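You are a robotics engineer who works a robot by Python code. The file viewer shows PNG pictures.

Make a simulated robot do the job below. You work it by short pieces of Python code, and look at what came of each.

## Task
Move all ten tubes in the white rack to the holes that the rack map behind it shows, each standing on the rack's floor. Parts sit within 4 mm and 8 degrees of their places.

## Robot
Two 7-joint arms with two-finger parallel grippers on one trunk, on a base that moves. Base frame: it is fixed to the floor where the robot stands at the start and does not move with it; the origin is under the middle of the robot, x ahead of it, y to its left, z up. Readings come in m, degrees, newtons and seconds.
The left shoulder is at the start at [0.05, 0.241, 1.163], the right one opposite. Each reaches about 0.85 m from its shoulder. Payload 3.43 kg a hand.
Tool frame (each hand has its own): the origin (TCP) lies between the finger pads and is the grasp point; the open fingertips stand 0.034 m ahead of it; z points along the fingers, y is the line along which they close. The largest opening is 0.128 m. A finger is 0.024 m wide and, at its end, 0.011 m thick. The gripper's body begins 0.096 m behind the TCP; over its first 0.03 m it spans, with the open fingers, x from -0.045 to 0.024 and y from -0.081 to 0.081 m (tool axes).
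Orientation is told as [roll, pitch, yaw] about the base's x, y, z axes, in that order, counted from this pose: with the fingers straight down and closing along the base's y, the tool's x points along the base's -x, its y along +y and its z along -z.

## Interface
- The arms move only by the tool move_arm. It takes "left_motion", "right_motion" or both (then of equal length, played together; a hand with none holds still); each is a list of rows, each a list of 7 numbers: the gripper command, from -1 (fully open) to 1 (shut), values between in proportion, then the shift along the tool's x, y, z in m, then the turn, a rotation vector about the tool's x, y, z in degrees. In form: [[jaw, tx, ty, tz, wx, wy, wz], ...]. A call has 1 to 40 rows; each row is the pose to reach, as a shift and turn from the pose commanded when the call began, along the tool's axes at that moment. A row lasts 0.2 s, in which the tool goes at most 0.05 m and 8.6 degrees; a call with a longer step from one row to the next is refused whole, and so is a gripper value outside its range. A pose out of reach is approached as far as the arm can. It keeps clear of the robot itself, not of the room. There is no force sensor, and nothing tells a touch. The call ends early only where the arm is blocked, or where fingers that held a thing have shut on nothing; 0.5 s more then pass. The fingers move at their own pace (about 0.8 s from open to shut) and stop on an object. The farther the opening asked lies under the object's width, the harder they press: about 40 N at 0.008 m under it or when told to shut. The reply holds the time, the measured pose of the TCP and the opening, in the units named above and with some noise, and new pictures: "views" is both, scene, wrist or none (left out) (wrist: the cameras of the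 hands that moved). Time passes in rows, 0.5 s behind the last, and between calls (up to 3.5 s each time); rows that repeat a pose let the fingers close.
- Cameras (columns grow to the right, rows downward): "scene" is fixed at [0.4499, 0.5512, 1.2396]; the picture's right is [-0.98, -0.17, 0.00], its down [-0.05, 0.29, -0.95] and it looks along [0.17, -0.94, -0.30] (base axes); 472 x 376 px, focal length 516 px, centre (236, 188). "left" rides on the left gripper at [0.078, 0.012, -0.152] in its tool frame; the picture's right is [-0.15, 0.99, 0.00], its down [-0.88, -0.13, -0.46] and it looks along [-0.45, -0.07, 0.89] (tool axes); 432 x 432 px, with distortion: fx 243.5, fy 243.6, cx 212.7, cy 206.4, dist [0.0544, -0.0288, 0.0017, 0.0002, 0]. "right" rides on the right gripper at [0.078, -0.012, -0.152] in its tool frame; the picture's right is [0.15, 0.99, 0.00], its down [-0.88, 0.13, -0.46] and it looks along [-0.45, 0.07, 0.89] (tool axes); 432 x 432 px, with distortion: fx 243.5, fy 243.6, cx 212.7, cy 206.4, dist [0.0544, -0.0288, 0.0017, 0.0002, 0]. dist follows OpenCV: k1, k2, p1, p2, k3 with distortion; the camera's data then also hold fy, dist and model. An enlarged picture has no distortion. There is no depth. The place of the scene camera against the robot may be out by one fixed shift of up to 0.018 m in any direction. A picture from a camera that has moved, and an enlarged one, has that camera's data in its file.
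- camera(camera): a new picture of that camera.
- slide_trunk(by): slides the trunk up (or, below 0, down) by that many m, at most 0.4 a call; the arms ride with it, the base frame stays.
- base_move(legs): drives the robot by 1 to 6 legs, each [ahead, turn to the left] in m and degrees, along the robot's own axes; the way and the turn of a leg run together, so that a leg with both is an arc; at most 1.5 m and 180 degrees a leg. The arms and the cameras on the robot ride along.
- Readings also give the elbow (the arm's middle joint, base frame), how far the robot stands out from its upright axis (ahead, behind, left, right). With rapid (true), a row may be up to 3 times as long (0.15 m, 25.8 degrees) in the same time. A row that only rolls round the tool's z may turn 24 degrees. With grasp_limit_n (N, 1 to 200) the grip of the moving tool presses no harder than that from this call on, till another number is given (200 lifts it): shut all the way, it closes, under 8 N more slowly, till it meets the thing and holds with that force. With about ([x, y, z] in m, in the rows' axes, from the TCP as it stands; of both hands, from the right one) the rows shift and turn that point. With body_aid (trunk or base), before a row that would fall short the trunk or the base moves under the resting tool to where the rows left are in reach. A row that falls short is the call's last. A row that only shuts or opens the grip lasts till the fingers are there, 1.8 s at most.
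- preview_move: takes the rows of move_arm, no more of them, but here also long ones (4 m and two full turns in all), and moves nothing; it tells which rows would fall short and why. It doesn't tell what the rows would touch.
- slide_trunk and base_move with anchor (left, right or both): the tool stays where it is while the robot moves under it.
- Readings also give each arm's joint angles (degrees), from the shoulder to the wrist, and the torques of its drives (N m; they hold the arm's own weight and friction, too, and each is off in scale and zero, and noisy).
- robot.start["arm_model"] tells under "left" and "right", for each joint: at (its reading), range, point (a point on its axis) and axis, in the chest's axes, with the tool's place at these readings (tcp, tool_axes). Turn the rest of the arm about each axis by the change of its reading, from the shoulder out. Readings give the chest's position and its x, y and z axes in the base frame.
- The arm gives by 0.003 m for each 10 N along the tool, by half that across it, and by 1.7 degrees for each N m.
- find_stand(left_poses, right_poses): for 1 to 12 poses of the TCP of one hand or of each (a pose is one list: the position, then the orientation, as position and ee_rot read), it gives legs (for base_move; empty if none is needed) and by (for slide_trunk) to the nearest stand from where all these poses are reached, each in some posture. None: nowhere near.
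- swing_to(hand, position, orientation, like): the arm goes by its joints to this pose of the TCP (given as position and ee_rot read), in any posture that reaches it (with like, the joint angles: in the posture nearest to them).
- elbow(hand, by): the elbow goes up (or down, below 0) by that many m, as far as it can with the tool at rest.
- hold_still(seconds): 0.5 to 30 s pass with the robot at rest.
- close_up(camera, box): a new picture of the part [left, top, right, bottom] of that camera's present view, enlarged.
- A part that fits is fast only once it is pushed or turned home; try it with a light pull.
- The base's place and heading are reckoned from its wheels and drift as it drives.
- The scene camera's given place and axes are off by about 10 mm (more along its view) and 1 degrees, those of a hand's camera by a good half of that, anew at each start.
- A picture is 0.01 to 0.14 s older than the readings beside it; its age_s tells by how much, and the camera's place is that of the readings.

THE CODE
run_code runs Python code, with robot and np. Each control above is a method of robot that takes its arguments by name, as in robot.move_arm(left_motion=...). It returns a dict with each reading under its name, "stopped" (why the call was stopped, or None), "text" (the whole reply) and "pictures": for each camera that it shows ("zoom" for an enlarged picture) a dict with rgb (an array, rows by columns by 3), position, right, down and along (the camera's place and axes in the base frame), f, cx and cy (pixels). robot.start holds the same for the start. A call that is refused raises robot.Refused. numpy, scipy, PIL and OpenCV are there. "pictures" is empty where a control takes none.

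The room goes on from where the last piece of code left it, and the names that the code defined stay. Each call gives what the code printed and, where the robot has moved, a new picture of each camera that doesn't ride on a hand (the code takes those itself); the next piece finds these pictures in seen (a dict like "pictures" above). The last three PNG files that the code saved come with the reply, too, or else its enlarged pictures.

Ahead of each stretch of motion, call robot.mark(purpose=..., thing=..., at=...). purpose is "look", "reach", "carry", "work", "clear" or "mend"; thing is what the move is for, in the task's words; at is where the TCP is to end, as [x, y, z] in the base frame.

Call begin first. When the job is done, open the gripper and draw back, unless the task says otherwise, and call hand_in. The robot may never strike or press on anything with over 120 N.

Request:
begin()

```text
The code runs in /workdir/runs/start0.
time_s: 0.0
left_position: [0.3652, 0.0779, 1.1126]
left_ee_rot: [0.0, 0.1, 0.0]
left_gripper_width: 0.1282
left_joint angles: [113.0, 27.1, -81.1, 105.7, 115.5, -102.2, 83.0]
left_joint torques: [11.3, -0.21, 4.72, -2.64, 0.09, -0.09, 0.13]
left_elbow: [0.3126, 0.3642, 1.2764]
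right_position: [0.3235, -0.1856, 1.0848]
right_ee_rot: [0.0, 0.0, 0.0]
right_gripper_width: 0.1281
right_joint angles: [97.7, 47.5, -64.7, 124.5, -66.9, 111.8, -97.3]
right_joint torques: [10.91, -0.11, 6.63, -2.0, -0.06, 0.06, -0.08]
right_elbow: [0.2719, -0.4553, 1.2004]
trunk travel left (down, up): [-0.334, 0.067]
robot x, y, heading: [0.001, -0.0019, 0.1]
stands out: [0.41, 0.28, 0.424, 0.525]
chest position: [-0.0005, -0.0, 1.1623]
chest axes: [[1.0, 0.0, 0.0], [0.0, 1.0, 0.0], [0.0, 0.0, 1.0]]
at 0 s; pictures: scene
```

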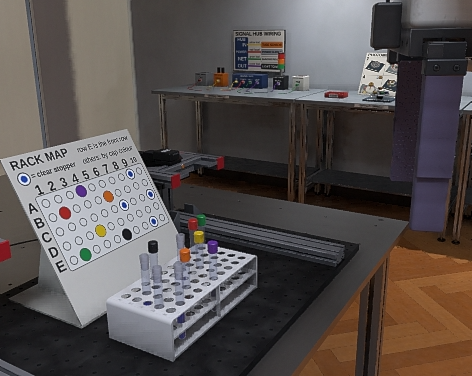

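```python
from PIL import Image
import os, json
print(robot.start.keys())
print(robot.start['text'])
print(robot.start['arm_model'])
def save(p,name):
    Image.fromarray(p['rgb']).save(name)
def meta(p): return {k:v for k,v in p.items() if k!='rgb'}
r=robot.close_up(camera='scene',box=[0,120,190,280]); zm=r['pictures']['zoom']; save(zm,'map.png'); print(meta(zm), zm['rgb'].shape)
l0=robot.camera(camera='left')['pictures']['left']; save(l0,'l0.png'); print(meta(l0))
r0=robot.camera(camera='right')['pictures']['right']; save(r0,'r0.png'); print(meta(r0))
```

```text
dict_keys(['stopped', 'text', 'time_s', 'left_position', 'left_ee_rot', 'left_gripper_width', 'left_joint angles', 'left_joint torques', 'left_elbow', 'right_position', 'right_ee_rot', 'right_gripper_width', 'right_joint angles', 'right_joint torques', 'right_elbow', 'trunk travel left (down, up)', 'robot x, y, heading', 'stands out', 'chest position', 'chest axes', 'pictures', 'arm_model'])
time_s: 0.0
left_position: [0.3652, 0.0779, 1.1126]
left_ee_rot: [0.0, 0.1, 0.0]
left_gripper_width: 0.1282
left_joint angles: [113.0, 27.1, -81.1, 105.7, 115.5, -102.2, 83.0]
left_joint torques: [11.3, -0.21, 4.72, -2.64, 0.09, -0.09, 0.13]
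left_elbow: [0.3126, 0.3642, 1.2764]
right_position: [0.3235, -0.1856, 1.0848]
right_ee_rot: [0.0, 0.0, 0.0]
right_gripper_width: 0.1281
right_joint angles: [97.7, 47.5, -64.7, 124.5, -66.9, 111.8, -97.3]
right_joint torques: [10.91, -0.11, 6.63, -2.0, -0.06, 0.06, -0.08]
right_elbow: [0.2719, -0.4553, 1.2004]
trunk travel left (down, up): [-0.334, 0.067]
robot x, y, heading: [0.001, -0.0019, 0.1]
stands out: [0.41, 0.28, 0.424, 0.525]
chest position: [-0.0005, -0.0, 1.1623]
chest axes: [[1.0, 0.0, 0.0], [0.0, 1.0, 0.0], [0.0, 0.0, 1.0]]
{'left': {'at': [112.99, 27.08, -81.14, 105.7, 115.5, -102.21, 83.02], 'range': [[-66.0, 170.0], [-23.0, 147.0], [-147.0, 147.0], [2.0, 144.0], [-164.0, 164.0], [-115.0, 115.0], [-172.0, 172.0]], 'point': [[0.05, 0.1768, 0.0], [0.05, 0.2412, 0.0], [0.1262, 0.2835, 0.0323], [0.3112, 0.3647, 0.1142], [0.3403, 0.2756, 0.1429], [0.3645, 0.0777, 0.186], [0.3645, 0.0777, 0.131]], 'axis': [[0.0, -1.0, 0.0], [-0.3906, 0.0, 0.9205], [-0.8196, -0.4553, -0.3478], [0.4505, -0.1371, -0.8822], [-0.1189, 0.9701, -0.2115], [-0.9926, -0.1217, -0.0001], [-0.0001, 0.0001, 1.0]], 'slides': [False, False, False, False, False, False, False], 'tcp': [0.3645, 0.0776, -0.05], 'tool_axes': [[-1.0, -0.0001, -0.0001], [-0.0001, 1.0, -0.0001], [0.0001, -0.0001, -1.0]]}, 'right': {'at': [97.72, 47.45, -64.75, 124.5, -66.86, 111.76, -97.26], 'range': [[-66.0, 170.0], [-23.0, 147.0], [-147.0, 147.0], [2.0, 144.0], [-164.0, 164.0], [-115.0, 115.0], [-172.0, 172.0]], 'point': [[0.05, -0.1767, 0.0], [0.05, -0.2411, 0.0], [0.1123, -0.3097, 0.0085], [0.2698, -0.4573, 0.0384], [0.2989, -0.3741, 0.0813], [0.3229, -0.1861, 0.1569], [0.3229, -0.1861, 0.1019]], 'axis': [[0.0, -1.0, 0.0], [0.1344, 0.0, -0.9909], [0.6701, -0.7367, 0.0909], [-0.4329, -0.2885, 0.854], [0.1174, 0.9213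, 0.3707], [-0.992, 0.1264, 0.0], [0.0, 0.0001, -1.0]], 'slides': [False, False, False, False, False, False, False], 'tcp': [0.3229, -0.1861, -0.0791], 'tool_axes': [[-1.0, 0.0001, 0.0], [0.0001, 1.0, 0.0001], [0.0, 0.0001, -1.0]]}}
{'position': array([0.4499, 0.5512, 1.2396]), 'right': array([-0.9848, -0.1739,  0.    ]), 'down': array([-0.052 ,  0.2943, -0.9543]), 'along': array([ 0.1659, -0.9398, -0.2988]), 'f': 1213.8, 'cx': 554.6, 'cy': 159.8, 'age_s': 0.037} (376, 472, 3)
{'position': array([0.2881, 0.09  , 1.2663]), 'right': array([0.1455, 0.9893, 0.    ]), 'down': array([ 0.8806, -0.1295,  0.4558]), 'along': array([ 0.451 , -0.0663, -0.8901]), 'f': 243.5, 'cx': 212.7, 'cy': 206.4, 'fy': 243.6, 'dist': array([ 0.0544, -0.0288,  0.0017,  0.0002,  0.    ]), 'model': 'radial', 'age_s': 0.027}
{'position': array([ 0.2446, -0.1985,  1.2374]), 'right': array([-0.1445,  0.9895, -0.0017]), 'down': array([0.8803, 0.1294, 0.4564]), 'along': array([ 0.4517,  0.0644, -0.8898]), 'f': 243.5, 'cx': 212.7, 'cy': 206.4, 'fy': 243.6, 'dist': array([ 0.0544, -0.0288,  0.0017,  0.0002,  0.    ]), 'model': 'radial', 'age_s': 0.035}
at 0 s; pictures: map.png, l0.png, r0.png
```

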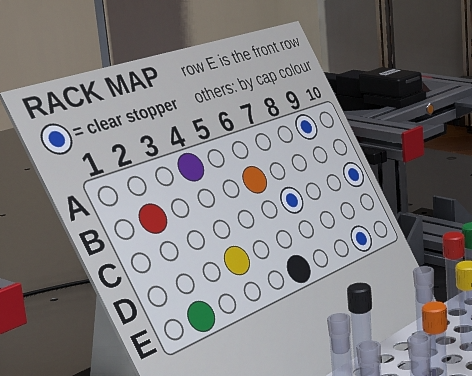

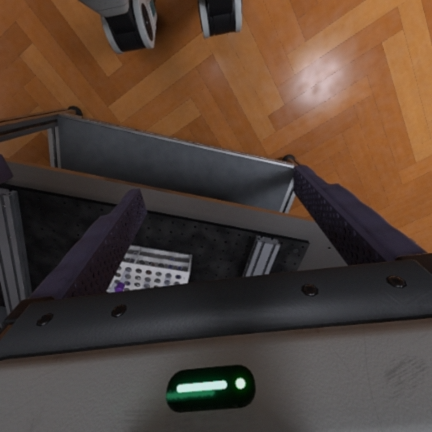

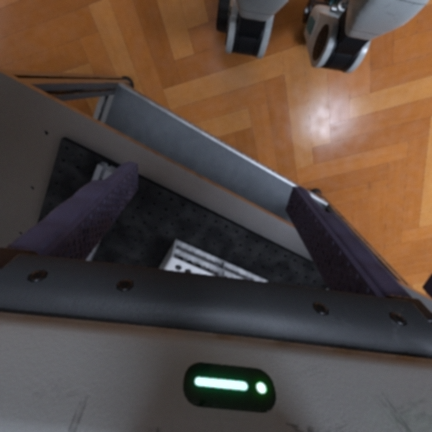

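```python
def zoom(cam,box,name,scale=2):
    p=robot.close_up(camera=cam,box=box)['pictures']['zoom']
    im=Image.fromarray(p['rgb']); im=im.resize((im.width*scale,im.height*scale),Image.LANCZOS); im.save(name); return p
zm=zoom('scene',[20,150,180,277],'map.png')
zr=zoom('scene',[95,205,275,370],'rack.png'); print(meta(zr), zr['rgb'].shape)
zr2=zoom('scene',[125,205,235,325],'rack2.png'); print(meta(zr2), zr2['rgb'].shape)
```

```text
{'position': array([0.4499, 0.5512, 1.2396]), 'right': array([-0.9848, -0.1739,  0.    ]), 'down': array([-0.052 ,  0.2943, -0.9543]), 'along': array([ 0.1659, -0.9398, -0.2988]), 'f': 1177.1, 'cx': 352.2, 'cy': -38.7, 'age_s': 0.037} (376, 472, 3)
{'position': array([0.4499, 0.5512, 1.2396]), 'right': array([-0.9848, -0.1739,  0.    ]), 'down': array([-0.052 ,  0.2943, -0.9543]), 'along': array([ 0.1659, -0.9398, -0.2988]), 'f': 1618.4, 'cx': 411.5, 'cy': -53.3, 'age_s': 0.037} (376, 472, 3)
at 0 s; pictures: map.png, rack.png, rack2.png
```

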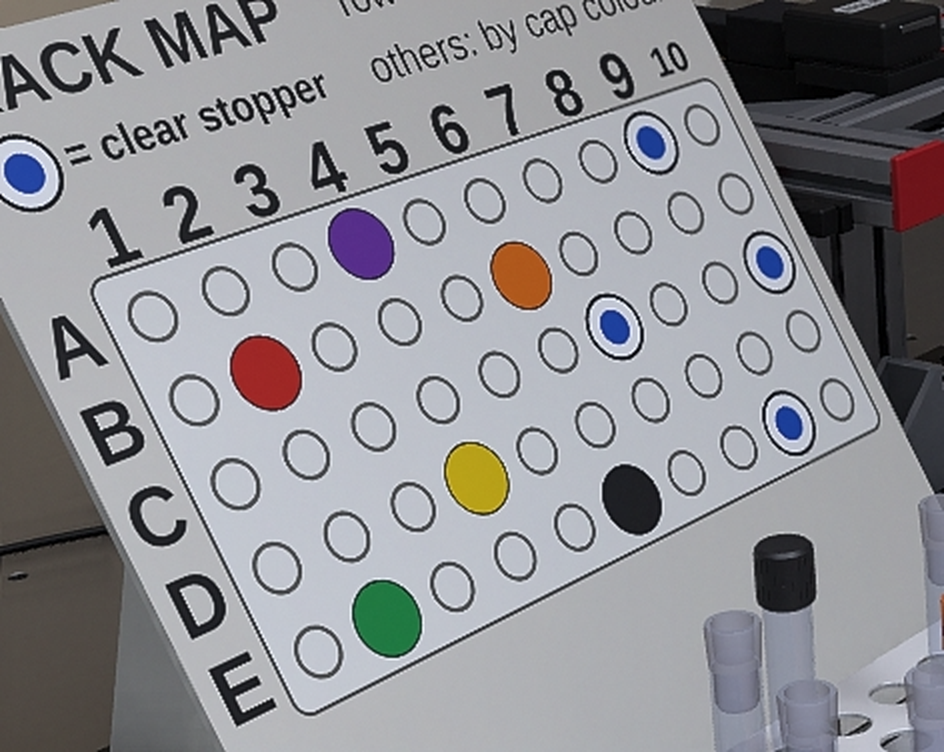

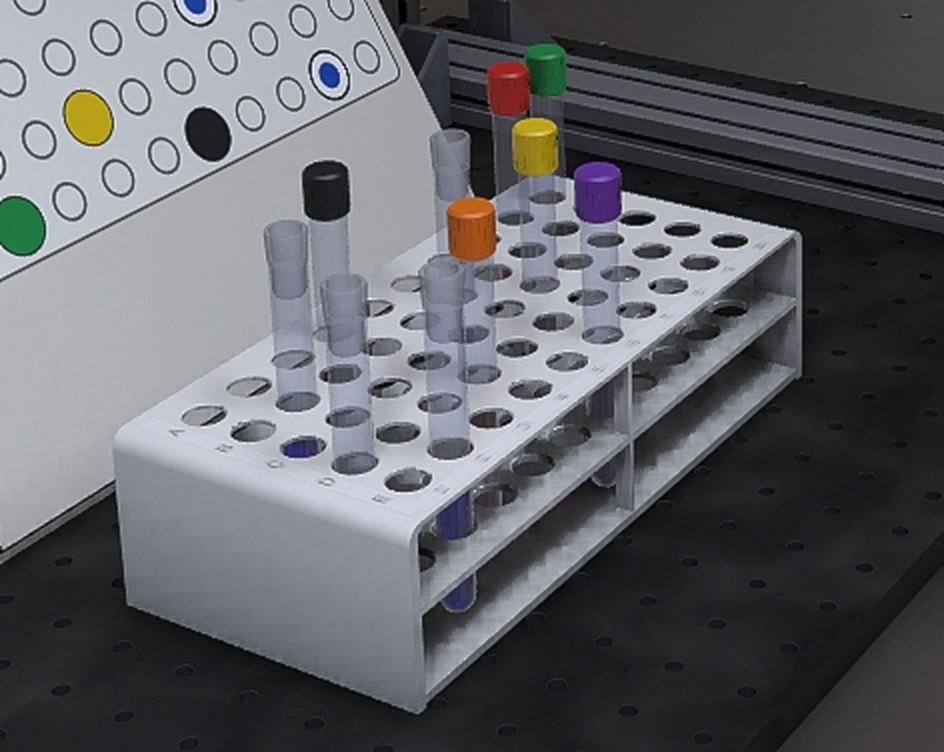

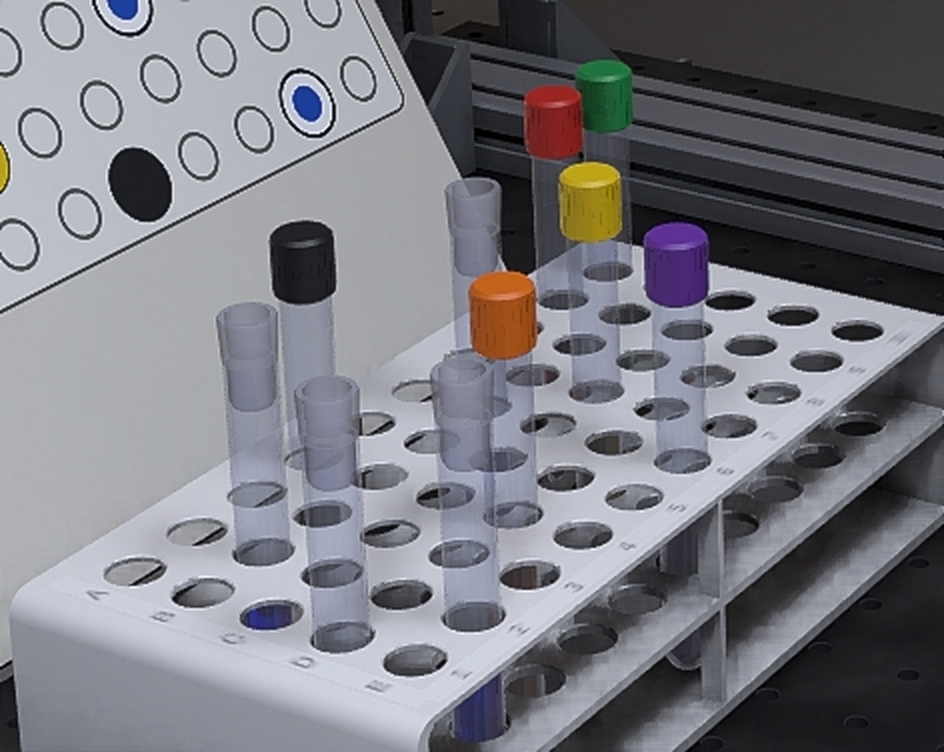

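```python
zl=zoom('left',[100,220,200,320],'zl.png'); print(meta(zl), zl['rgb'].shape)
zrr=zoom('right',[155,205,275,325],'zr.png'); print(meta(zrr), zrr['rgb'].shape)
zs=zoom('scene',[0,100,472,376],'zs.png')
```

```text
{'position': array([0.2881, 0.09  , 1.2663]), 'right': array([0.1455, 0.9893, 0.    ]), 'down': array([ 0.8806, -0.1295,  0.4558]), 'along': array([ 0.451 , -0.0663, -0.8901]), 'f': 1062.5, 'cx': 486.6, 'cy': -57.8, 'age_s': 0.027} (432, 432, 3)
{'position': array([ 0.2446, -0.1985,  1.2374]), 'right': array([-0.1445,  0.9895, -0.0017]), 'down': array([0.8803, 0.1294, 0.4564]), 'along': array([ 0.4517,  0.0644, -0.8898]), 'f': 879.7, 'cx': 207.7, 'cy': 7.1, 'age_s': 0.035} (432, 432, 3)
at 0 s; pictures: zl.png, zr.png, zs.png
```

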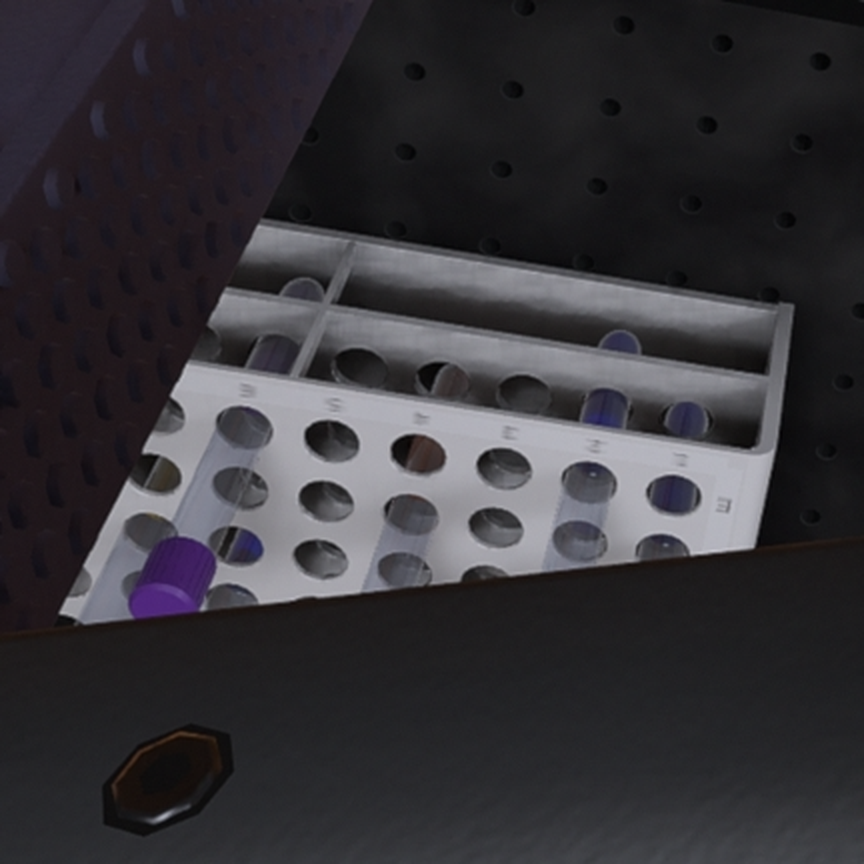

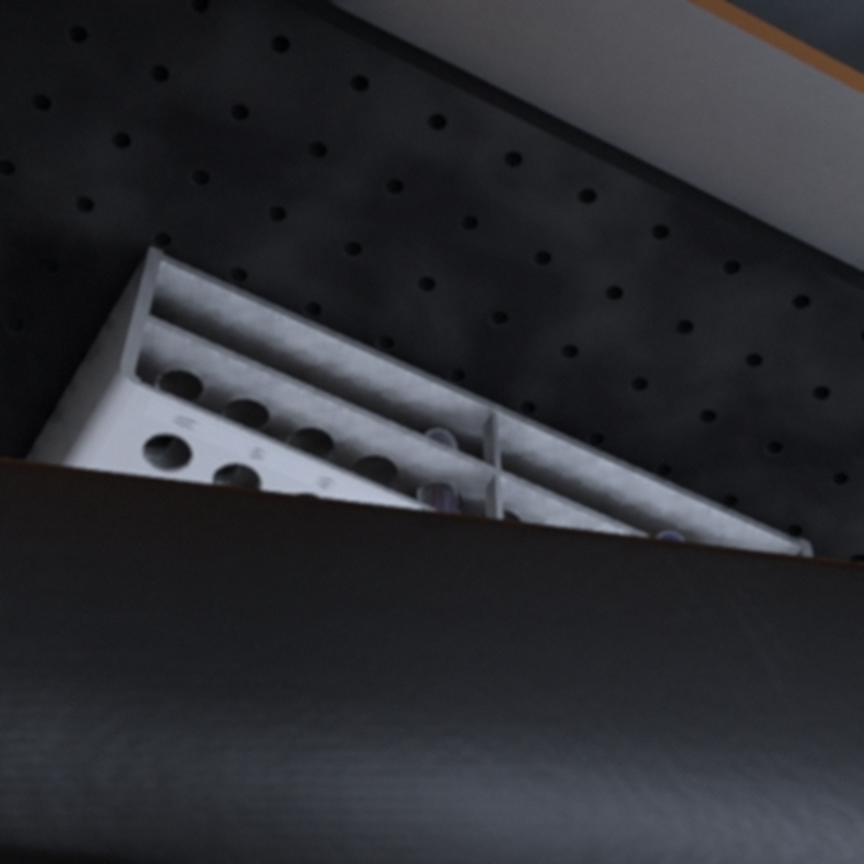

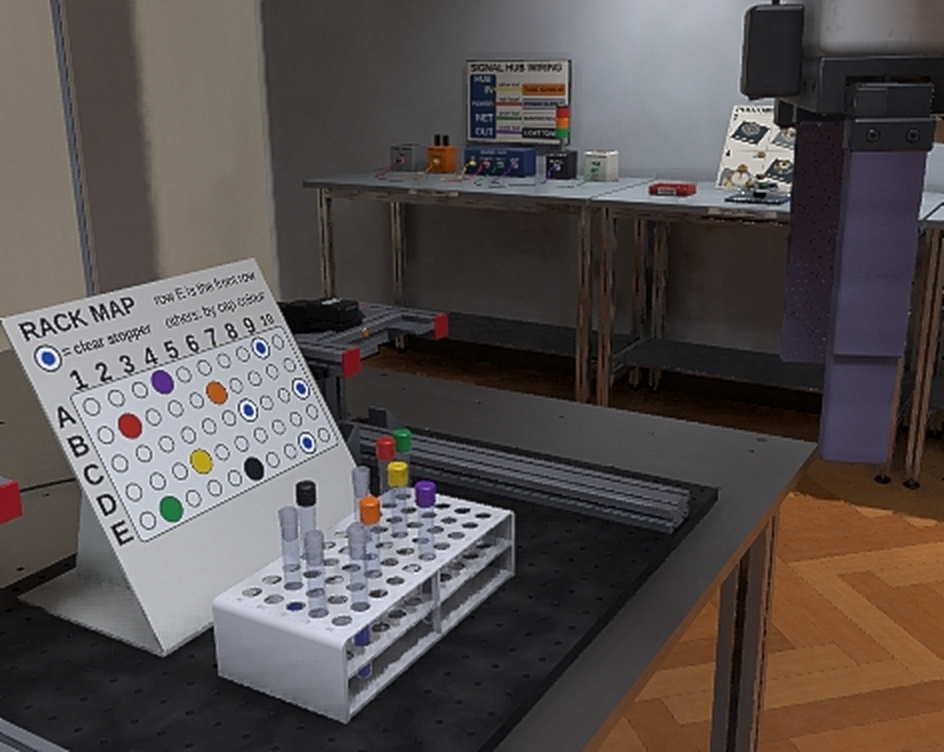

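```python
from scipy.optimize import least_squares
from scipy.spatial.transform import Rotation as Rot
import cv2
S={'E':[(414,660),(474,616),(530,575),(582,535),(634,496),(683,461),(729,427),(773,393),(816,361),(857,330)],
'D':[(343,637),(401,594),(458,553),(513,514),(566,478),(613,442),(661,408),(708,376),(751,345),(793,315)],
'C':[(271,615),(332,573),(390,533),(445,495),(498,459),(548,424),(596,391),(643,360),(687,330),(730,300)],
'B':[(203,592),(263,551),(322,513),(378,476),(430,441),None,(532,375),(579,345),(625,314),None],
'A':[(134,571),(196,531),(256,494),None,None,None,None,None,(562,299),(607,271)]}
obsS=[(r+str(i+1),p) for r in S for i,p in enumerate(S[r]) if p]
obsL=[('E1',(673,495)),('E2',(589,482)),('E3',(504,468)),('E4',(418,454)),('E5',(331,441)),('E6',(244,427)),('D2',(580,540)),('D3',(496,527)),('D4',(411,514)),('D5',(326,501)),('D6',(240,488)),('C5',(321,559)),('C4',(405,572))]
obsR=[('E10',(167,452)),('E9',(236,481))]
def idx(h): return 'ABCDE'.index(h[0]), int(h[1:])-1
def hole(g,h):
    r,c=idx(h) if isinstance(h,str) else h
    x,y,z,th,pr,pc=g
    a=np.array([np.cos(th),np.sin(th),0]); b=np.array([-np.sin(th),np.cos(th),0])
    return np.array([x,y,z])+a*(2-r)*pr+b*(4.5-c)*pc
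def camRt(p):
    R=np.array([p['right'],p['down'],p['along']]).T
    u,s,vt=np.linalg.svd(R); return u@vt,np.array(p['position'])
def proj(p,X,d=np.zeros(6)):
    R,t=camRt(p); t=t+R@d[:3]; R=R@Rot.from_rotvec(d[3:]).as_matrix()
    q=(np.asarray(X)-t)@R
    return np.stack([p['f']*q[...,0]/q[...,2]+p['cx'],p['f']*q[...,1]/q[...,2]+p['cy']],-1)
def res(v):
    g=v[:6]; ds,dl,dr=v[6:12],v[12:18],v[18:24]; c1=v[24:27]; c10=np.r_[v[27:29],v[26]]
    o=[]
    for ob,p,d in((obsS,zr2,ds),(obsL,zl,dl),(obsR,zrr,dr)):
        for h,uv in ob: o+=list((proj(p,hole(g,h),d)-np.array(uv)/2)/0.5)
    for p,d,X,uv in((zr,ds,c1,(420,713)),(zr,ds,c10,(801,377)),(zl,dl,c1,(794,305)),(zrr,dr,c10,(151,247)),(zrr,dr,c1,(811,542))):
        o+=list((proj(p,X,d)-np.array(uv)/2)/1.0)
    o+=list(ds[:3]/0.012)+list(ds[3:]/0.017)+list(dl[:3]/0.004)+list(dl[3:]/0.008)+list(dr[:3]/0.004)+list(dr[3:]/0.008)
    return np.array(o)
v0=np.r_[0.6,-0.05,0.92,-0.3,0.02,0.02,np.zeros(18),0.6,0.05,0.86,0.55,-0.15]
s=least_squares(res,v0,x_scale=0.01)
np.set_printoptions(precision=4,suppress=True,linewidth=150)
v=s.x; sd=np.sqrt(np.diag(np.linalg.inv(s.jac.T@s.jac)))
print(s.cost,v[:6],np.degrees(v[3]),sd[:6]); print(v[6:12],v[12:18],v[18:24],v[24:])
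g0=v[:6].copy(); dS=v[6:12].copy(); dL=v[12:18].copy(); dR=v[18:24].copy()
tops={'D1':(327,385),'E2':(463,370),'B2':(247,313),'B6':(472,187),'A4':(302,232),'D4':(502,282),'E6':(676,234),'C7':(590,173),'A9':(553,95),'A10':(604,69)}
for h,uv in tops.items():
    H=hole(g0,h)
    f=lambda w: proj(zr2,H+np.array([0,0,w[0]])+zr2['right']*w[1],dS)-np.array(uv)/2
    w=least_squares(f,[0.05,0]).x
    dist=(H+[0,0,w[0]]-zr2['position'])@zr2['along']
    print(h,H,w,'mm/px2',dist/zr2['f']/2*1000)
```

```text
18.22701679728388 [ 0.6504 -0.1455  0.8635 -0.3553  0.0199  0.0213] -20.354566022819444 [0.0072 0.0043 0.0073 0.0063 0.0003 0.0003]
[ 0.001   0.0134  0.0054  0.0048 -0.0029  0.01  ] [ 0.0001 -0.0014 -0.0027  0.0037 -0.0057  0.0037] [-0.0007  0.0021  0.0013  0.0016 -0.0051 -0.0059] [ 0.6378 -0.0144  0.8036  0.5555 -0.2361]
D1 [ 0.6651 -0.0488  0.8635] [0.0603 0.0001] mm/px2 0.21439158330651198
E2 [ 0.6391 -0.0618  0.8635] [0.0595 0.0002] mm/px2 0.21691596535047433
B2 [ 0.695  -0.0826  0.8635] [0.0597 0.    ] mm/px2 0.22578536404956837
B6 [ 0.6654 -0.1624  0.8635] [ 0.0595 -0.0002] mm/px2 0.24746442947603403
A4 [ 0.6988 -0.1294  0.8635] [0.0593 0.0008] mm/px2 0.2396122816485019
D4 [ 0.6429 -0.1087  0.8635] [ 0.0593 -0.0002] mm/px2 0.2307326436791928
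E6 [ 0.6095 -0.1417  0.8635] [ 0.0594 -0.0002] mm/px2 0.23859405091168406
C7 [ 0.6393 -0.1755  0.8635] [0.0596 0.0003] mm/px2 0.24991542608511816
A9 [ 0.6618 -0.2292  0.8635] [ 0.0589 -0.0006] mm/px2 0.2667302885025939
A10 [ 0.6544 -0.2492  0.8635] [0.0593 0.0009] mm/px2 0.27210532051599456
at 0 s; pictures: none, as the robot has not moved
```

```python
def ray(p,uv,d=np.zeros(6)):
    R,t=camRt(p); t=t+R@d[:3]; R=R@Rot.from_rotvec(d[3:]).as_matrix()
    if 'dist' in p:
        K=np.array([[p['f'],0,p['cx']],[0,p['fy'],p['cy']],[0,0,1]])
        n=cv2.undistortPoints(np.array([[uv]],float),K,np.array(p['dist']))[0,0]
    else: n=[(uv[0]-p['cx'])/p['f'],(uv[1]-p['cy'])/p['f']]
    w=R@np.array([n[0],n[1],1]); return t,w/np.linalg.norm(w)
def onz(p,uv,z,d=np.zeros(6)):
    t,w=ray(p,uv,d); return t+w*(z-t[2])/w[2]
print('table edge', [onz(r0,uv,0.79,dR) for uv in [(0,72),(150,145),(285,221)]], [onz(l0,uv,0.79,dL) for uv in [(10,163),(290,215)]])
print('feet', onz(r0,(128,82),0,dR), onz(r0,(315,195),0,dR), onz(l0,(75,110),0,dL), onz(l0,(289,159),0,dL))
print('wheels', onz(r0,(245,55),0.05,dR), onz(r0,(335,70),0.05,dR), onz(l0,(130,52),0.05,dL), onz(l0,(222,35),0.05,dL))
b0=onz(zs,(164/2,656/2),0.8036,dS); print('board bottom left',b0,'back',onz(zs,(18/2,597/2),0.8036,dS))
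th=g0[3]; a=np.array([np.cos(th),np.sin(th),0]); b=np.array([-np.sin(th),np.cos(th),0])
t,w=ray(zs,(1/2,318/2),dS); k=((b0-t)@b)/(w@b); bt=t+k*w; print('board top left',bt)
print('board top right',onz(zs,(254/2,258/2),bt[2],dS))
print('rack coords', (b0-g0[:3])@a,(b0-g0[:3])@b,(bt-g0[:3])@a)
poses=[]
for h in ['A4','B2','D1','A10','E9','E2']:
    H=hole(g0,h)
    poses.append([H[0],H[1],0.93,0,0,-20]); poses.append([H[0],H[1],1.06,0,0,70 if h in('A10','B2') else -20])
r=robot.find_stand(right_poses=poses); print(r['text'])
```

```text
table edge [array([ 0.2871, -0.5389,  0.79  ]), array([ 0.3667, -0.3006,  0.79  ]), array([ 0.4846, -0.0133,  0.79  ])] [array([ 0.3692, -0.3305,  0.79  ]), array([0.5721, 0.2191, 0.79  ])]
feet [ 0.3113 -0.5847 -0.    ] [0.7182 0.4292 0.    ] [ 0.3084 -0.5863  0.    ] [0.7038 0.4295 0.    ]
wheels [ 0.1378 -0.0919  0.05  ] [0.1374 0.2904 0.05  ] [ 0.1263 -0.2401  0.05  ] [0.1259 0.149  0.05  ]
board bottom left [ 0.795  -0.0706  0.8036] back [ 0.955  -0.1342  0.8036]
board top left [ 0.9205 -0.1172  1.0459]
board top right [ 0.8231 -0.3686  1.0459]
rack coords 0.10948982796952018 0.12054770700409298 0.24338332699930423
legs: [[0.0, 18.4], [0.2372, 0.0], [0.0, -18.4]]
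by: 0.0
at 0 s; pictures: scene
```

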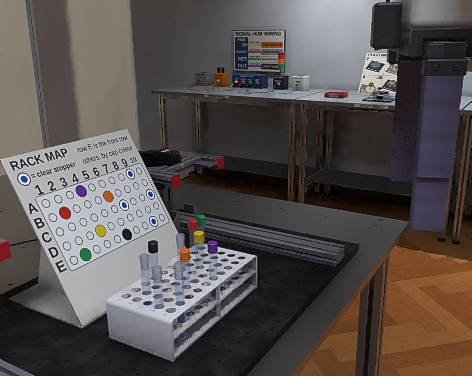

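```python
R0=np.diag([-1.,1,-1])
def Rof(rpy): return Rot.from_euler('xyz',rpy,degrees=True).as_matrix()@R0
for i in range(4):
    r=robot.camera(camera='right'); print({k:r[k] for k in r if k in('time_s','right_position','right_ee_rot','right_gripper_width')}, r['pictures']['right']['position'], r['pictures']['right']['along'])
print(r.keys())
def row(pc,Rc,p,R,jaw):
    return [float(jaw)]+list(map(float,Rc.T@(np.array(p)-pc)))+list(map(float,np.degrees(Rot.from_matrix(Rc.T@R).as_rotvec())))
pc=np.array(robot.start['right_position']); Rc=Rof([0,0,0])
for d,t in [(0.17,0.01),(0.14,10),(0.16,8)]:
    tr=np.radians(t); o=np.array([d*np.sin(tr)/tr,d*(1-np.cos(tr))/tr,0]); Rb=Rot.from_euler('z',tr).as_matrix()
    rows=[]
    for h in ['E6','A4','B2','D1','E9','A10']:
        H=hole(g0,h)
        for z in (1.07,0.92,1.07):
            rows.append(row(pc,Rc,Rb.T@(np.r_[H[:2],z]-o),Rof([0,0,-125-t]),-1))
    r=robot.preview_move(right_motion=rows); print(d,t,r['text'])
zf=zoom('scene',[380,120,472,340],'zf.png')
zk=zoom('right',[190,0,432,120],'zk.png')
```

```text
{} [ 0.2446 -0.1985  1.2374] [ 0.4517  0.0644 -0.8898]
{} [ 0.2446 -0.1985  1.2374] [ 0.4517  0.0644 -0.8898]
{} [ 0.2446 -0.1985  1.2374] [ 0.4517  0.0644 -0.8898]
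{} [ 0.2446 -0.1985  1.2374] [ 0.4517  0.0644 -0.8898]
dict_keys(['stopped', 'text', 'taken', 'pictures'])
0.17 0.01 every row is in reach
0.14 10 every row is in reach
0.16 8 every row is in reach
at 0 s; pictures: scene, zf.png, zk.png
```

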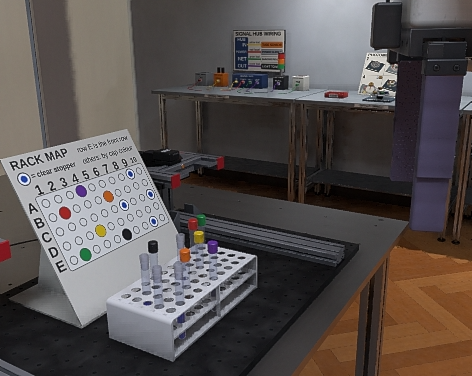

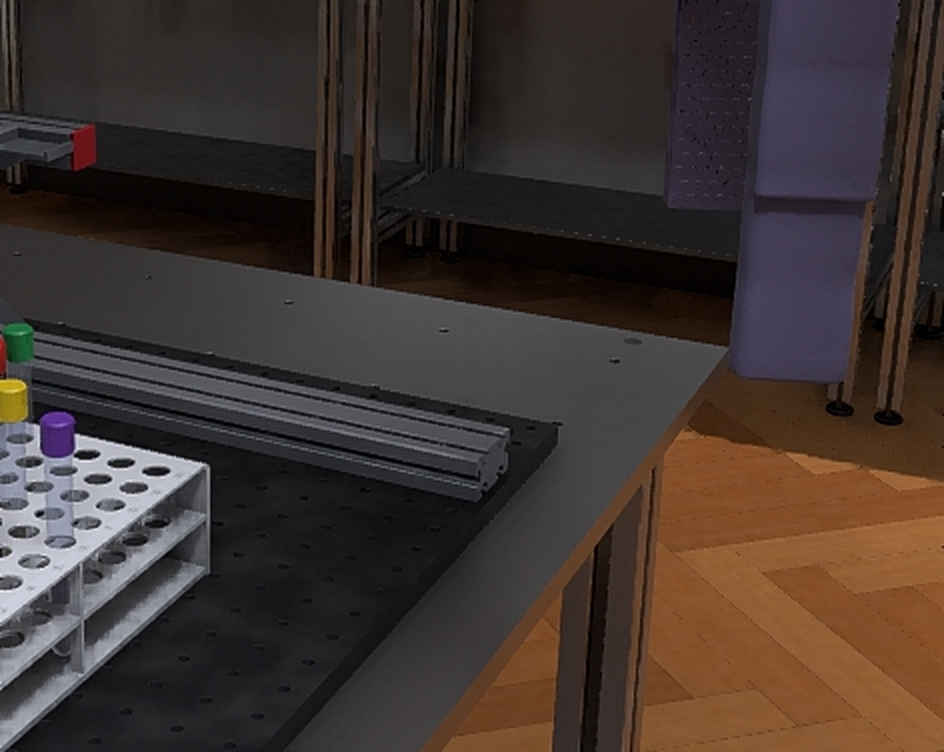

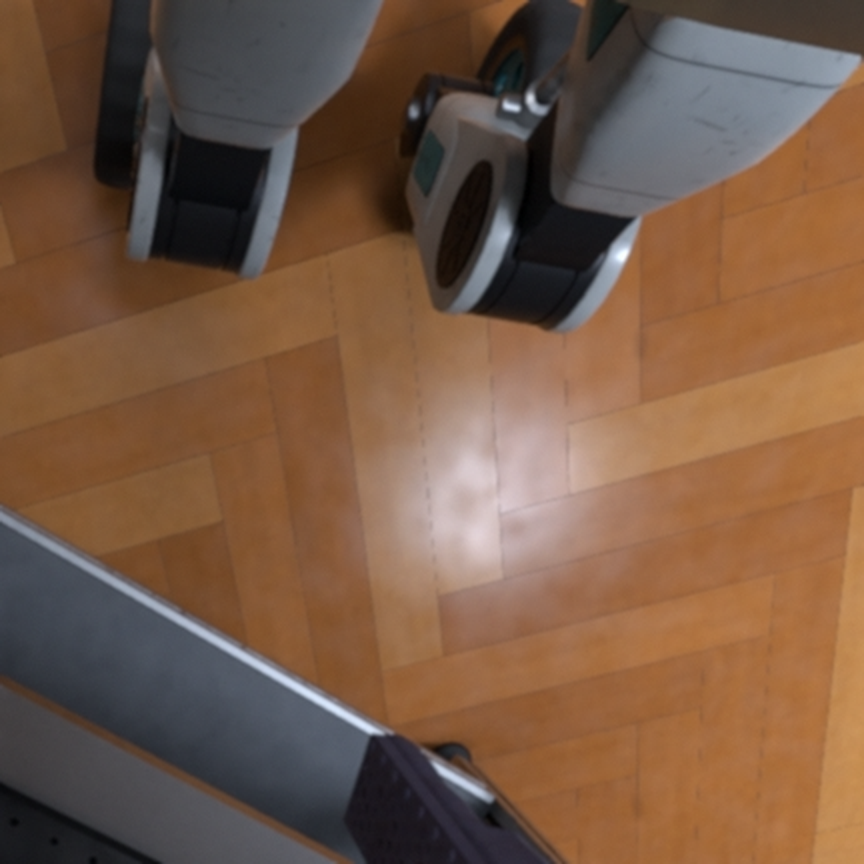

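```python
robot.mark(purpose='reach',thing='purple tube in the white rack',at=[0.49,-0.114,1.085])
r=robot.base_move(legs=[[0.14,10]]); print(r['text']); last=r
print(meta(r['pictures']['scene']))
l1=robot.camera(camera='left')['pictures']['left']; save(l1,'l1.png'); print(meta(l1))
r1=robot.camera(camera='right')['pictures']['right']; save(r1,'r1.png'); print(meta(r1))
```

```text
time_s: 1.6
left_position: [0.4814, 0.1525, 1.1133]
left_ee_rot: [0.0, 0.1, 10.3]
left_gripper_width: 0.1282
left_joint angles: [113.0, 27.1, -81.1, 105.8, 115.5, -102.2, 83.1]
left_joint torques: [11.59, -0.55, 4.27, -2.88, 0.09, -0.11, 0.07]
left_elbow: [0.3788, 0.4293, 1.2781]
right_position: [0.4876, -0.1139, 1.0835]
right_ee_rot: [-0.1, 0.0, 10.4]
right_gripper_width: 0.1281
right_joint angles: [97.7, 47.4, -64.7, 124.5, -66.8, 111.8, -97.2]
right_joint torques: [11.1, -0.29, 6.68, -1.7, -0.01, 0.07, -0.11]
right_elbow: [0.4849, -0.3873, 1.2016]
trunk travel left (down, up): [-0.334, 0.067]
robot x, y, heading: [0.1323, 0.0086, 10.4]
stands out: [0.41, 0.28, 0.424, 0.525]
chest position: [0.1368, 0.011, 1.1631]
chest axes: [[0.9839, 0.1786, -0.0004], [-0.1786, 0.9839, -0.0001], [0.0004, 0.0002, 1.0]]
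{'position': array([0.4499, 0.5512, 1.2396]), 'right': array([-0.9848, -0.1739,  0.    ]), 'down': array([-0.052 ,  0.2943, -0.9543]), 'along': array([ 0.1659, -0.9398, -0.2988]), 'f': 516.5, 'cx': 236.0, 'cy': 188.0, 'age_s': 0.055}
{'position': array([0.4027, 0.1509, 1.2656]), 'right': array([-0.0324,  0.9995, -0.0017]), 'down': array([0.8898, 0.0296, 0.4554]), 'along': array([ 0.4552,  0.0132, -0.8903]), 'f': 243.5, 'cx': 212.7, 'cy': 206.4, 'fy': 243.6, 'dist': array([ 0.0544, -0.0288,  0.0017,  0.0002,  0.    ]), 'model': 'radial', 'age_s': 0.045}
{'position': array([ 0.4127, -0.139 ,  1.2359]), 'right': array([-0.3192,  0.9477, -0.0006]), 'down': array([0.8439, 0.2846, 0.4546]), 'along': array([ 0.431 ,  0.1446, -0.8907]), 'f': 243.5, 'cx': 212.7, 'cy': 206.4, 'fy': 243.6, 'dist': array([ 0.0544, -0.0288,  0.0017,  0.0002,  0.    ]), 'model': 'radial', 'age_s': 0.053}
at 2 s; pictures: scene, l1.png, r1.png
```

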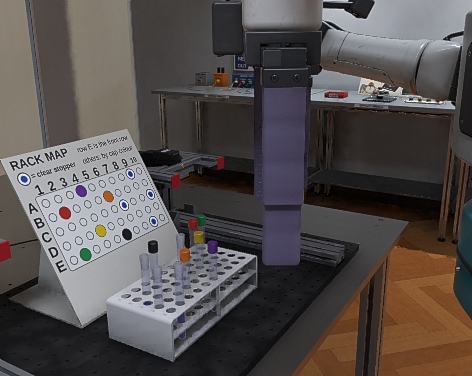

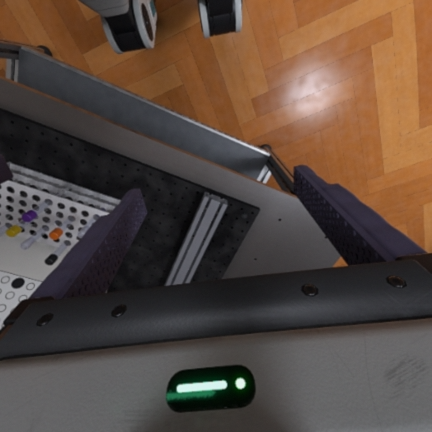

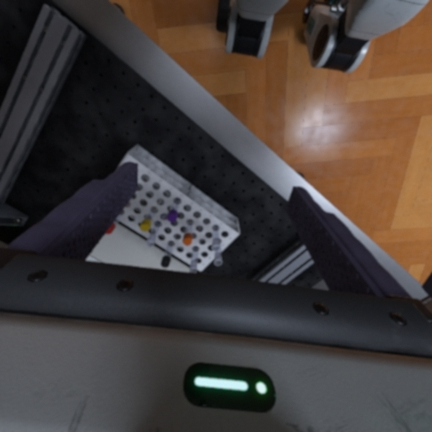

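```python
from scipy.ndimage import map_coordinates, gaussian_filter
ALL=[r+str(c) for r in 'ABCDE' for c in range(1,11)]
def zz(cam,box): return robot.close_up(camera=cam,box=[int(round(x)) for x in box])['pictures']['zoom']
def detect(p,g,d,rng=0.0025,RH=0.00665):
    im=gaussian_filter(p['rgb'].astype(float).mean(2),0.6); Hh,W=im.shape
    ang=np.linspace(0,2*np.pi,48,endpoint=False); U=np.stack([np.cos(ang),np.sin(ang),0*ang],1)
    rs=np.arange(RH-rng,RH+rng,0.00005); out=[]
    for h in ALL:
        H=hole(g,h); P=H+U[:,None,:]*rs[None,:,None]; uv=proj(p,P,d)
        if uv[...,0].min()<1 or uv[...,1].min()<1 or uv[...,0].max()>W-2 or uv[...,1].max()>Hh-2: continue
        I=map_coordinates(im,[uv[...,1]-0.5,uv[...,0]-0.5],order=1)
        G=gaussian_filter(I,(0,5),order=(0,1)); k=G.argmax(1); st=G.max(1)*20
        ok=(k>3)&(k<len(rs)-4)&(st>8)
        if ok.sum()<30: continue
        Q=(U*rs[k][:,None])[ok,:2]
        s=least_squares(lambda w:(np.linalg.norm(Q-w[:2],axis=1)-w[2])*1000,[0,0,RH],loss='cauchy',f_scale=0.15,x_scale=0.001)
        inl=(abs(s.fun)<0.3).sum()
        if inl<32 or abs(s.x[2]-RH)>0.0008: continue
        out.append((h,proj(p,H+np.r_[s.x[:2],0],d),s.x[2],inl))
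    return out
def pnp(p,g,d0,det):
    X=np.array([hole(g,o[0]) for o in det]); uv=np.array([o[1] for o in det])
    s=least_squares(lambda d:np.r_[(proj(p,X,d)-uv).ravel()/0.3,(d-d0)[:3]/0.01,(d-d0)[3:]/0.02],d0,loss='soft_l1',x_scale=0.01)
    return s.x,np.sqrt(np.mean((proj(p,X,s.x)-uv)**2))
def track(p,g,d0,first=0.004):
    d=d0.copy()
    for rng in (first,0.002,0.0015):
        det=detect(p,g,d,rng); d,e=pnp(p,g,d0,det)
    return det,d,e
def show(p,name,pts=(),pts2=(),scale=2):
    im=cv2.resize(p['rgb'],None,fx=scale,fy=scale,interpolation=cv2.INTER_CUBIC)
    for P,col in((pts,(255,0,0)),(pts2,(0,255,0))):
        for u in P: cv2.drawMarker(im,(int(u[0]*scale),int(u[1]*scale)),col,cv2.MARKER_CROSS,8,1)
    if name: Image.fromarray(im).save(name)
    return im
zR1=zz('right',[100,138,246,284]); zL1=zz('left',[0,160,120,280]); zS1=zz('scene',[112,212,262,332])
for n,p,d in(('a',zR1,dR),('b',zL1,dL),('c',zS1,dS)):
    try:
        det,d2,e=track(p,g0,d); print(n,len(det),d2,e,np.mean([o[2] for o in det]))
    except Exception as ex: det=[]; print(n,ex)
    show(p,n+'.png',[proj(p,hole(g0,h),d) for h in ALL],[o[1] for o in det])
```

```text
a operands could not be broadcast together with shapes (0,) (3,) 
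b operands could not be broadcast together with shapes (0,) (3,) 
c 38 [ 0.0024  0.0133  0.0048  0.0047 -0.0045  0.0117] 0.19115624113041607 0.006826089022429083
at 2 s; pictures: a.png, b.png, c.png
```

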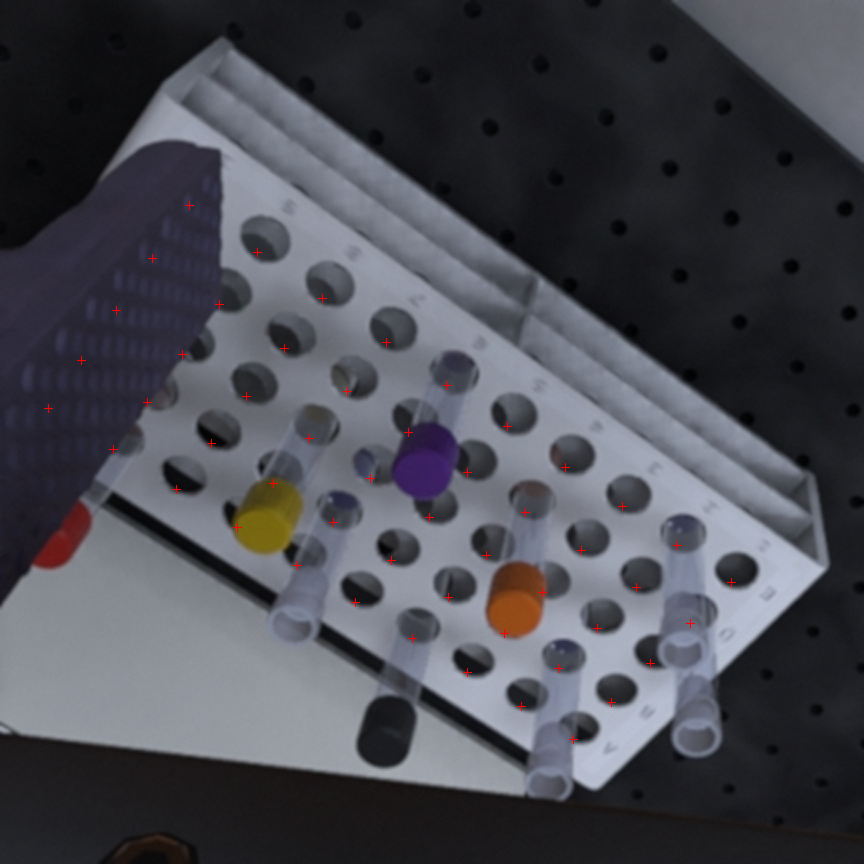

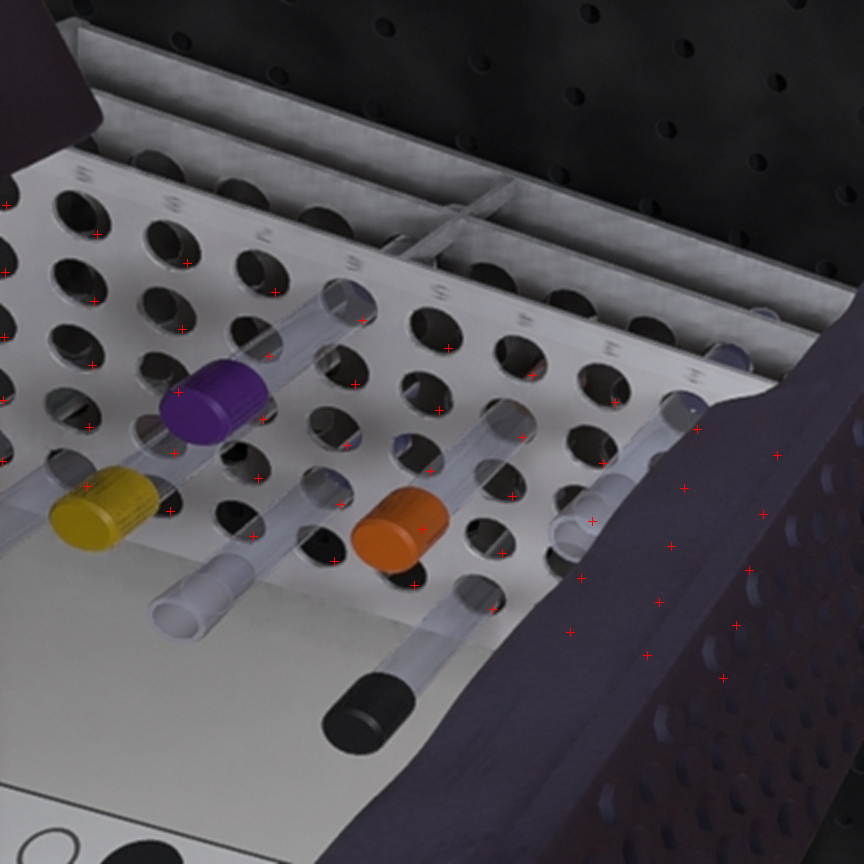

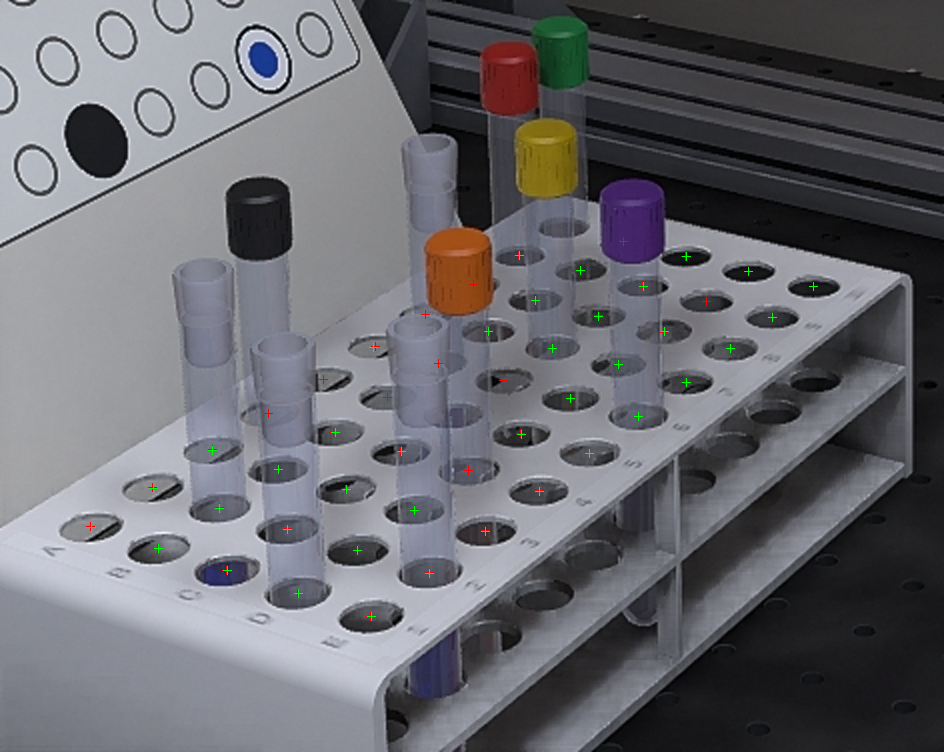

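```python
def jaw(w): return float(np.clip(1-2*w/0.128,-1,1))
pc=np.array([0.4876,-0.1139,1.0842]); yawc=10.35; wc=0.128
LOG=[]
def send(P,Y,Wd,**kw):
    global pc,yawc,wc,last
    Rc=Rof([0,0,yawc])
    rows=[row(pc,Rc,p,Rof([0,0,y]),jaw(w)) for p,y,w in zip(P,Y,Wd)]
    r=robot.move_arm(right_motion=rows,**kw); last=r
    pc=np.array(P[-1],float); yawc=Y[-1]; wc=Wd[-1]
    LOG.append(dict(pc=pc.copy(),yaw=yawc,r={k:v for k,v in r.items() if k!='pictures'}))
    print('t',r['time_s'],'n',len(rows),'cmd',pc,'err mm',np.round((np.array(r['right_position'])-pc)*1000,1),r['right_ee_rot'],'w',r['right_gripper_width'],'stop',r['stopped'])
    if r['stopped']: print(r['text']); raise RuntimeError('stopped')
    return r
def coarse(p,g,d,rng=0.009,RH=0.0068):
    im=gaussian_filter(p['rgb'].astype(float).mean(2),1.0)
    ang=np.linspace(0,2*np.pi,16,endpoint=False); U=np.stack([np.cos(ang),np.sin(ang),0*ang],1)
    Hs=np.array([hole(g,h) for h in ALL]); best=(-1e9,None)
    for dx in np.arange(-rng,rng+1e-6,0.001):
        for dy in np.arange(-rng,rng+1e-6,0.001):
            I=[]
            for rr in (RH+0.0012,RH-0.0012):
                uv=proj(p,Hs[:,None]+U[None]*rr+[dx,dy,0],d); I.append(map_coordinates(im,[uv[...,1]-.5,uv[...,0]-.5],order=1,cval=np.nan))
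            sc=np.nansum(np.clip(I[0]-I[1],-40,40))
            if sc>best[0]: best=(sc,np.array([dx,dy,0]))
    R,t=camRt(p); d=d.copy(); d[:3]-=R.T@best[1]; return d
def rackbox(cam,g,d):
    p=robot.camera(camera=cam)['pictures'][cam]
    uv=np.array([proj(p,hole(g,h),d) for h in ALL]); uv[:,1]=np.minimum(uv[:,1],280)
    lo=uv.min(0)-14; hi=uv.max(0)+14; c=(lo+hi)/2; s=min((hi-lo).max()/2,216); c=np.clip(c,s,432-s)
    return p,[c[0]-s,c[1]-s,c[0]+s,c[1]+s]
VIEWS=[]
def addview(z,g,d):
    det,d2,e=track(z,g,coarse(z,g,d),0.0025)
    VIEWS.append(dict(p=z,det=det,d=d2,pc=pc.copy(),yaw=yawc,rp=np.array(last['right_position']),rr=np.array(last['right_ee_rot'])))
    print('view',len(det),'rms',round(e,2),d2); return det,d2
addview(zR1,g0,dR)
fo1=zz('right',[70,140,160,230]); fo2=zz('right',[265,165,355,255])
E6=hole(g0,'E6')+[-0.004,0,0]
robot.mark(purpose='reach',thing='purple tube',at=[float(E6[0]),float(E6[1]),0.93])
p0=pc.copy(); p1=np.array([0.565,-0.132,1.07]); u=np.cumsum([0.6,1,1,1,1,1,1,1,0.7]); u/=u[-1]
send([p0+(p1-p0)*k for k in u],[10.35-70*k for k in u],[0.128-0.058*k for k in u])
p,bx=rackbox('right',g0,dR); z=zz('right',bx); det,d2=addview(z,g0,VIEWS[-1]['d']); save(p,'a.png'); show(z,'b.png',[],[o[1] for o in det])
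fm=zz('right',[130,140,300,310]); show(fm,'c.png')
print(last['text'])
```

```text
view 35 rms 0.18 [-0.0008  0.0059 -0.0001  0.0023 -0.0091 -0.0089]
t 4.4 n 9 cmd [ 0.565 -0.132  1.07 ] err mm [-0.2 -1.5  0. ] [-0.2, 0.0, -59.5] w 0.07 stop None
view 37 rms 0.14 [ 0.008   0.0021  0.0007  0.0003 -0.0069 -0.0074]
time_s: 4.4
left_position: [0.4816, 0.1525, 1.1135]
left_ee_rot: [0.0, 0.1, 10.3]
left_gripper_width: 0.1282
left_joint angles: [112.9, 27.1, -81.2, 105.9, 115.4, -102.1, 83.1]
left_joint torques: [11.57, 0.26, 4.53, -2.69, 0.08, -0.18, 0.13]
left_elbow: [0.3788, 0.4293, 1.2781]
right_position: [0.5648, -0.1335, 1.07]
right_ee_rot: [-0.2, 0.0, -59.5]
right_gripper_width: 0.07
right_joint angles: [107.7, 51.0, -84.2, 112.0, -71.8, 103.7, -46.5]
right_joint torques: [12.42, -1.21, 7.95, -1.6, -0.02, -0.03, -0.07]
right_elbow: [0.4654, -0.4075, 1.2273]
right joints allow a turn about the tool's z of: [220.0, -130.0]
trunk travel left (down, up): [-0.334, 0.067]
robot x, y, heading: [0.139, 0.0146, 10.3]
stands out: [0.464, 0.28, 0.424, 0.532]
chest position: [0.137, 0.0109, 1.1636]
chest axes: [[0.9839, 0.1788, 0.0], [-0.1788, 0.9839, 0.0], [0.0, 0.0, 1.0]]
at 4 s; pictures: scene, a.png, b.png, c.png
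```

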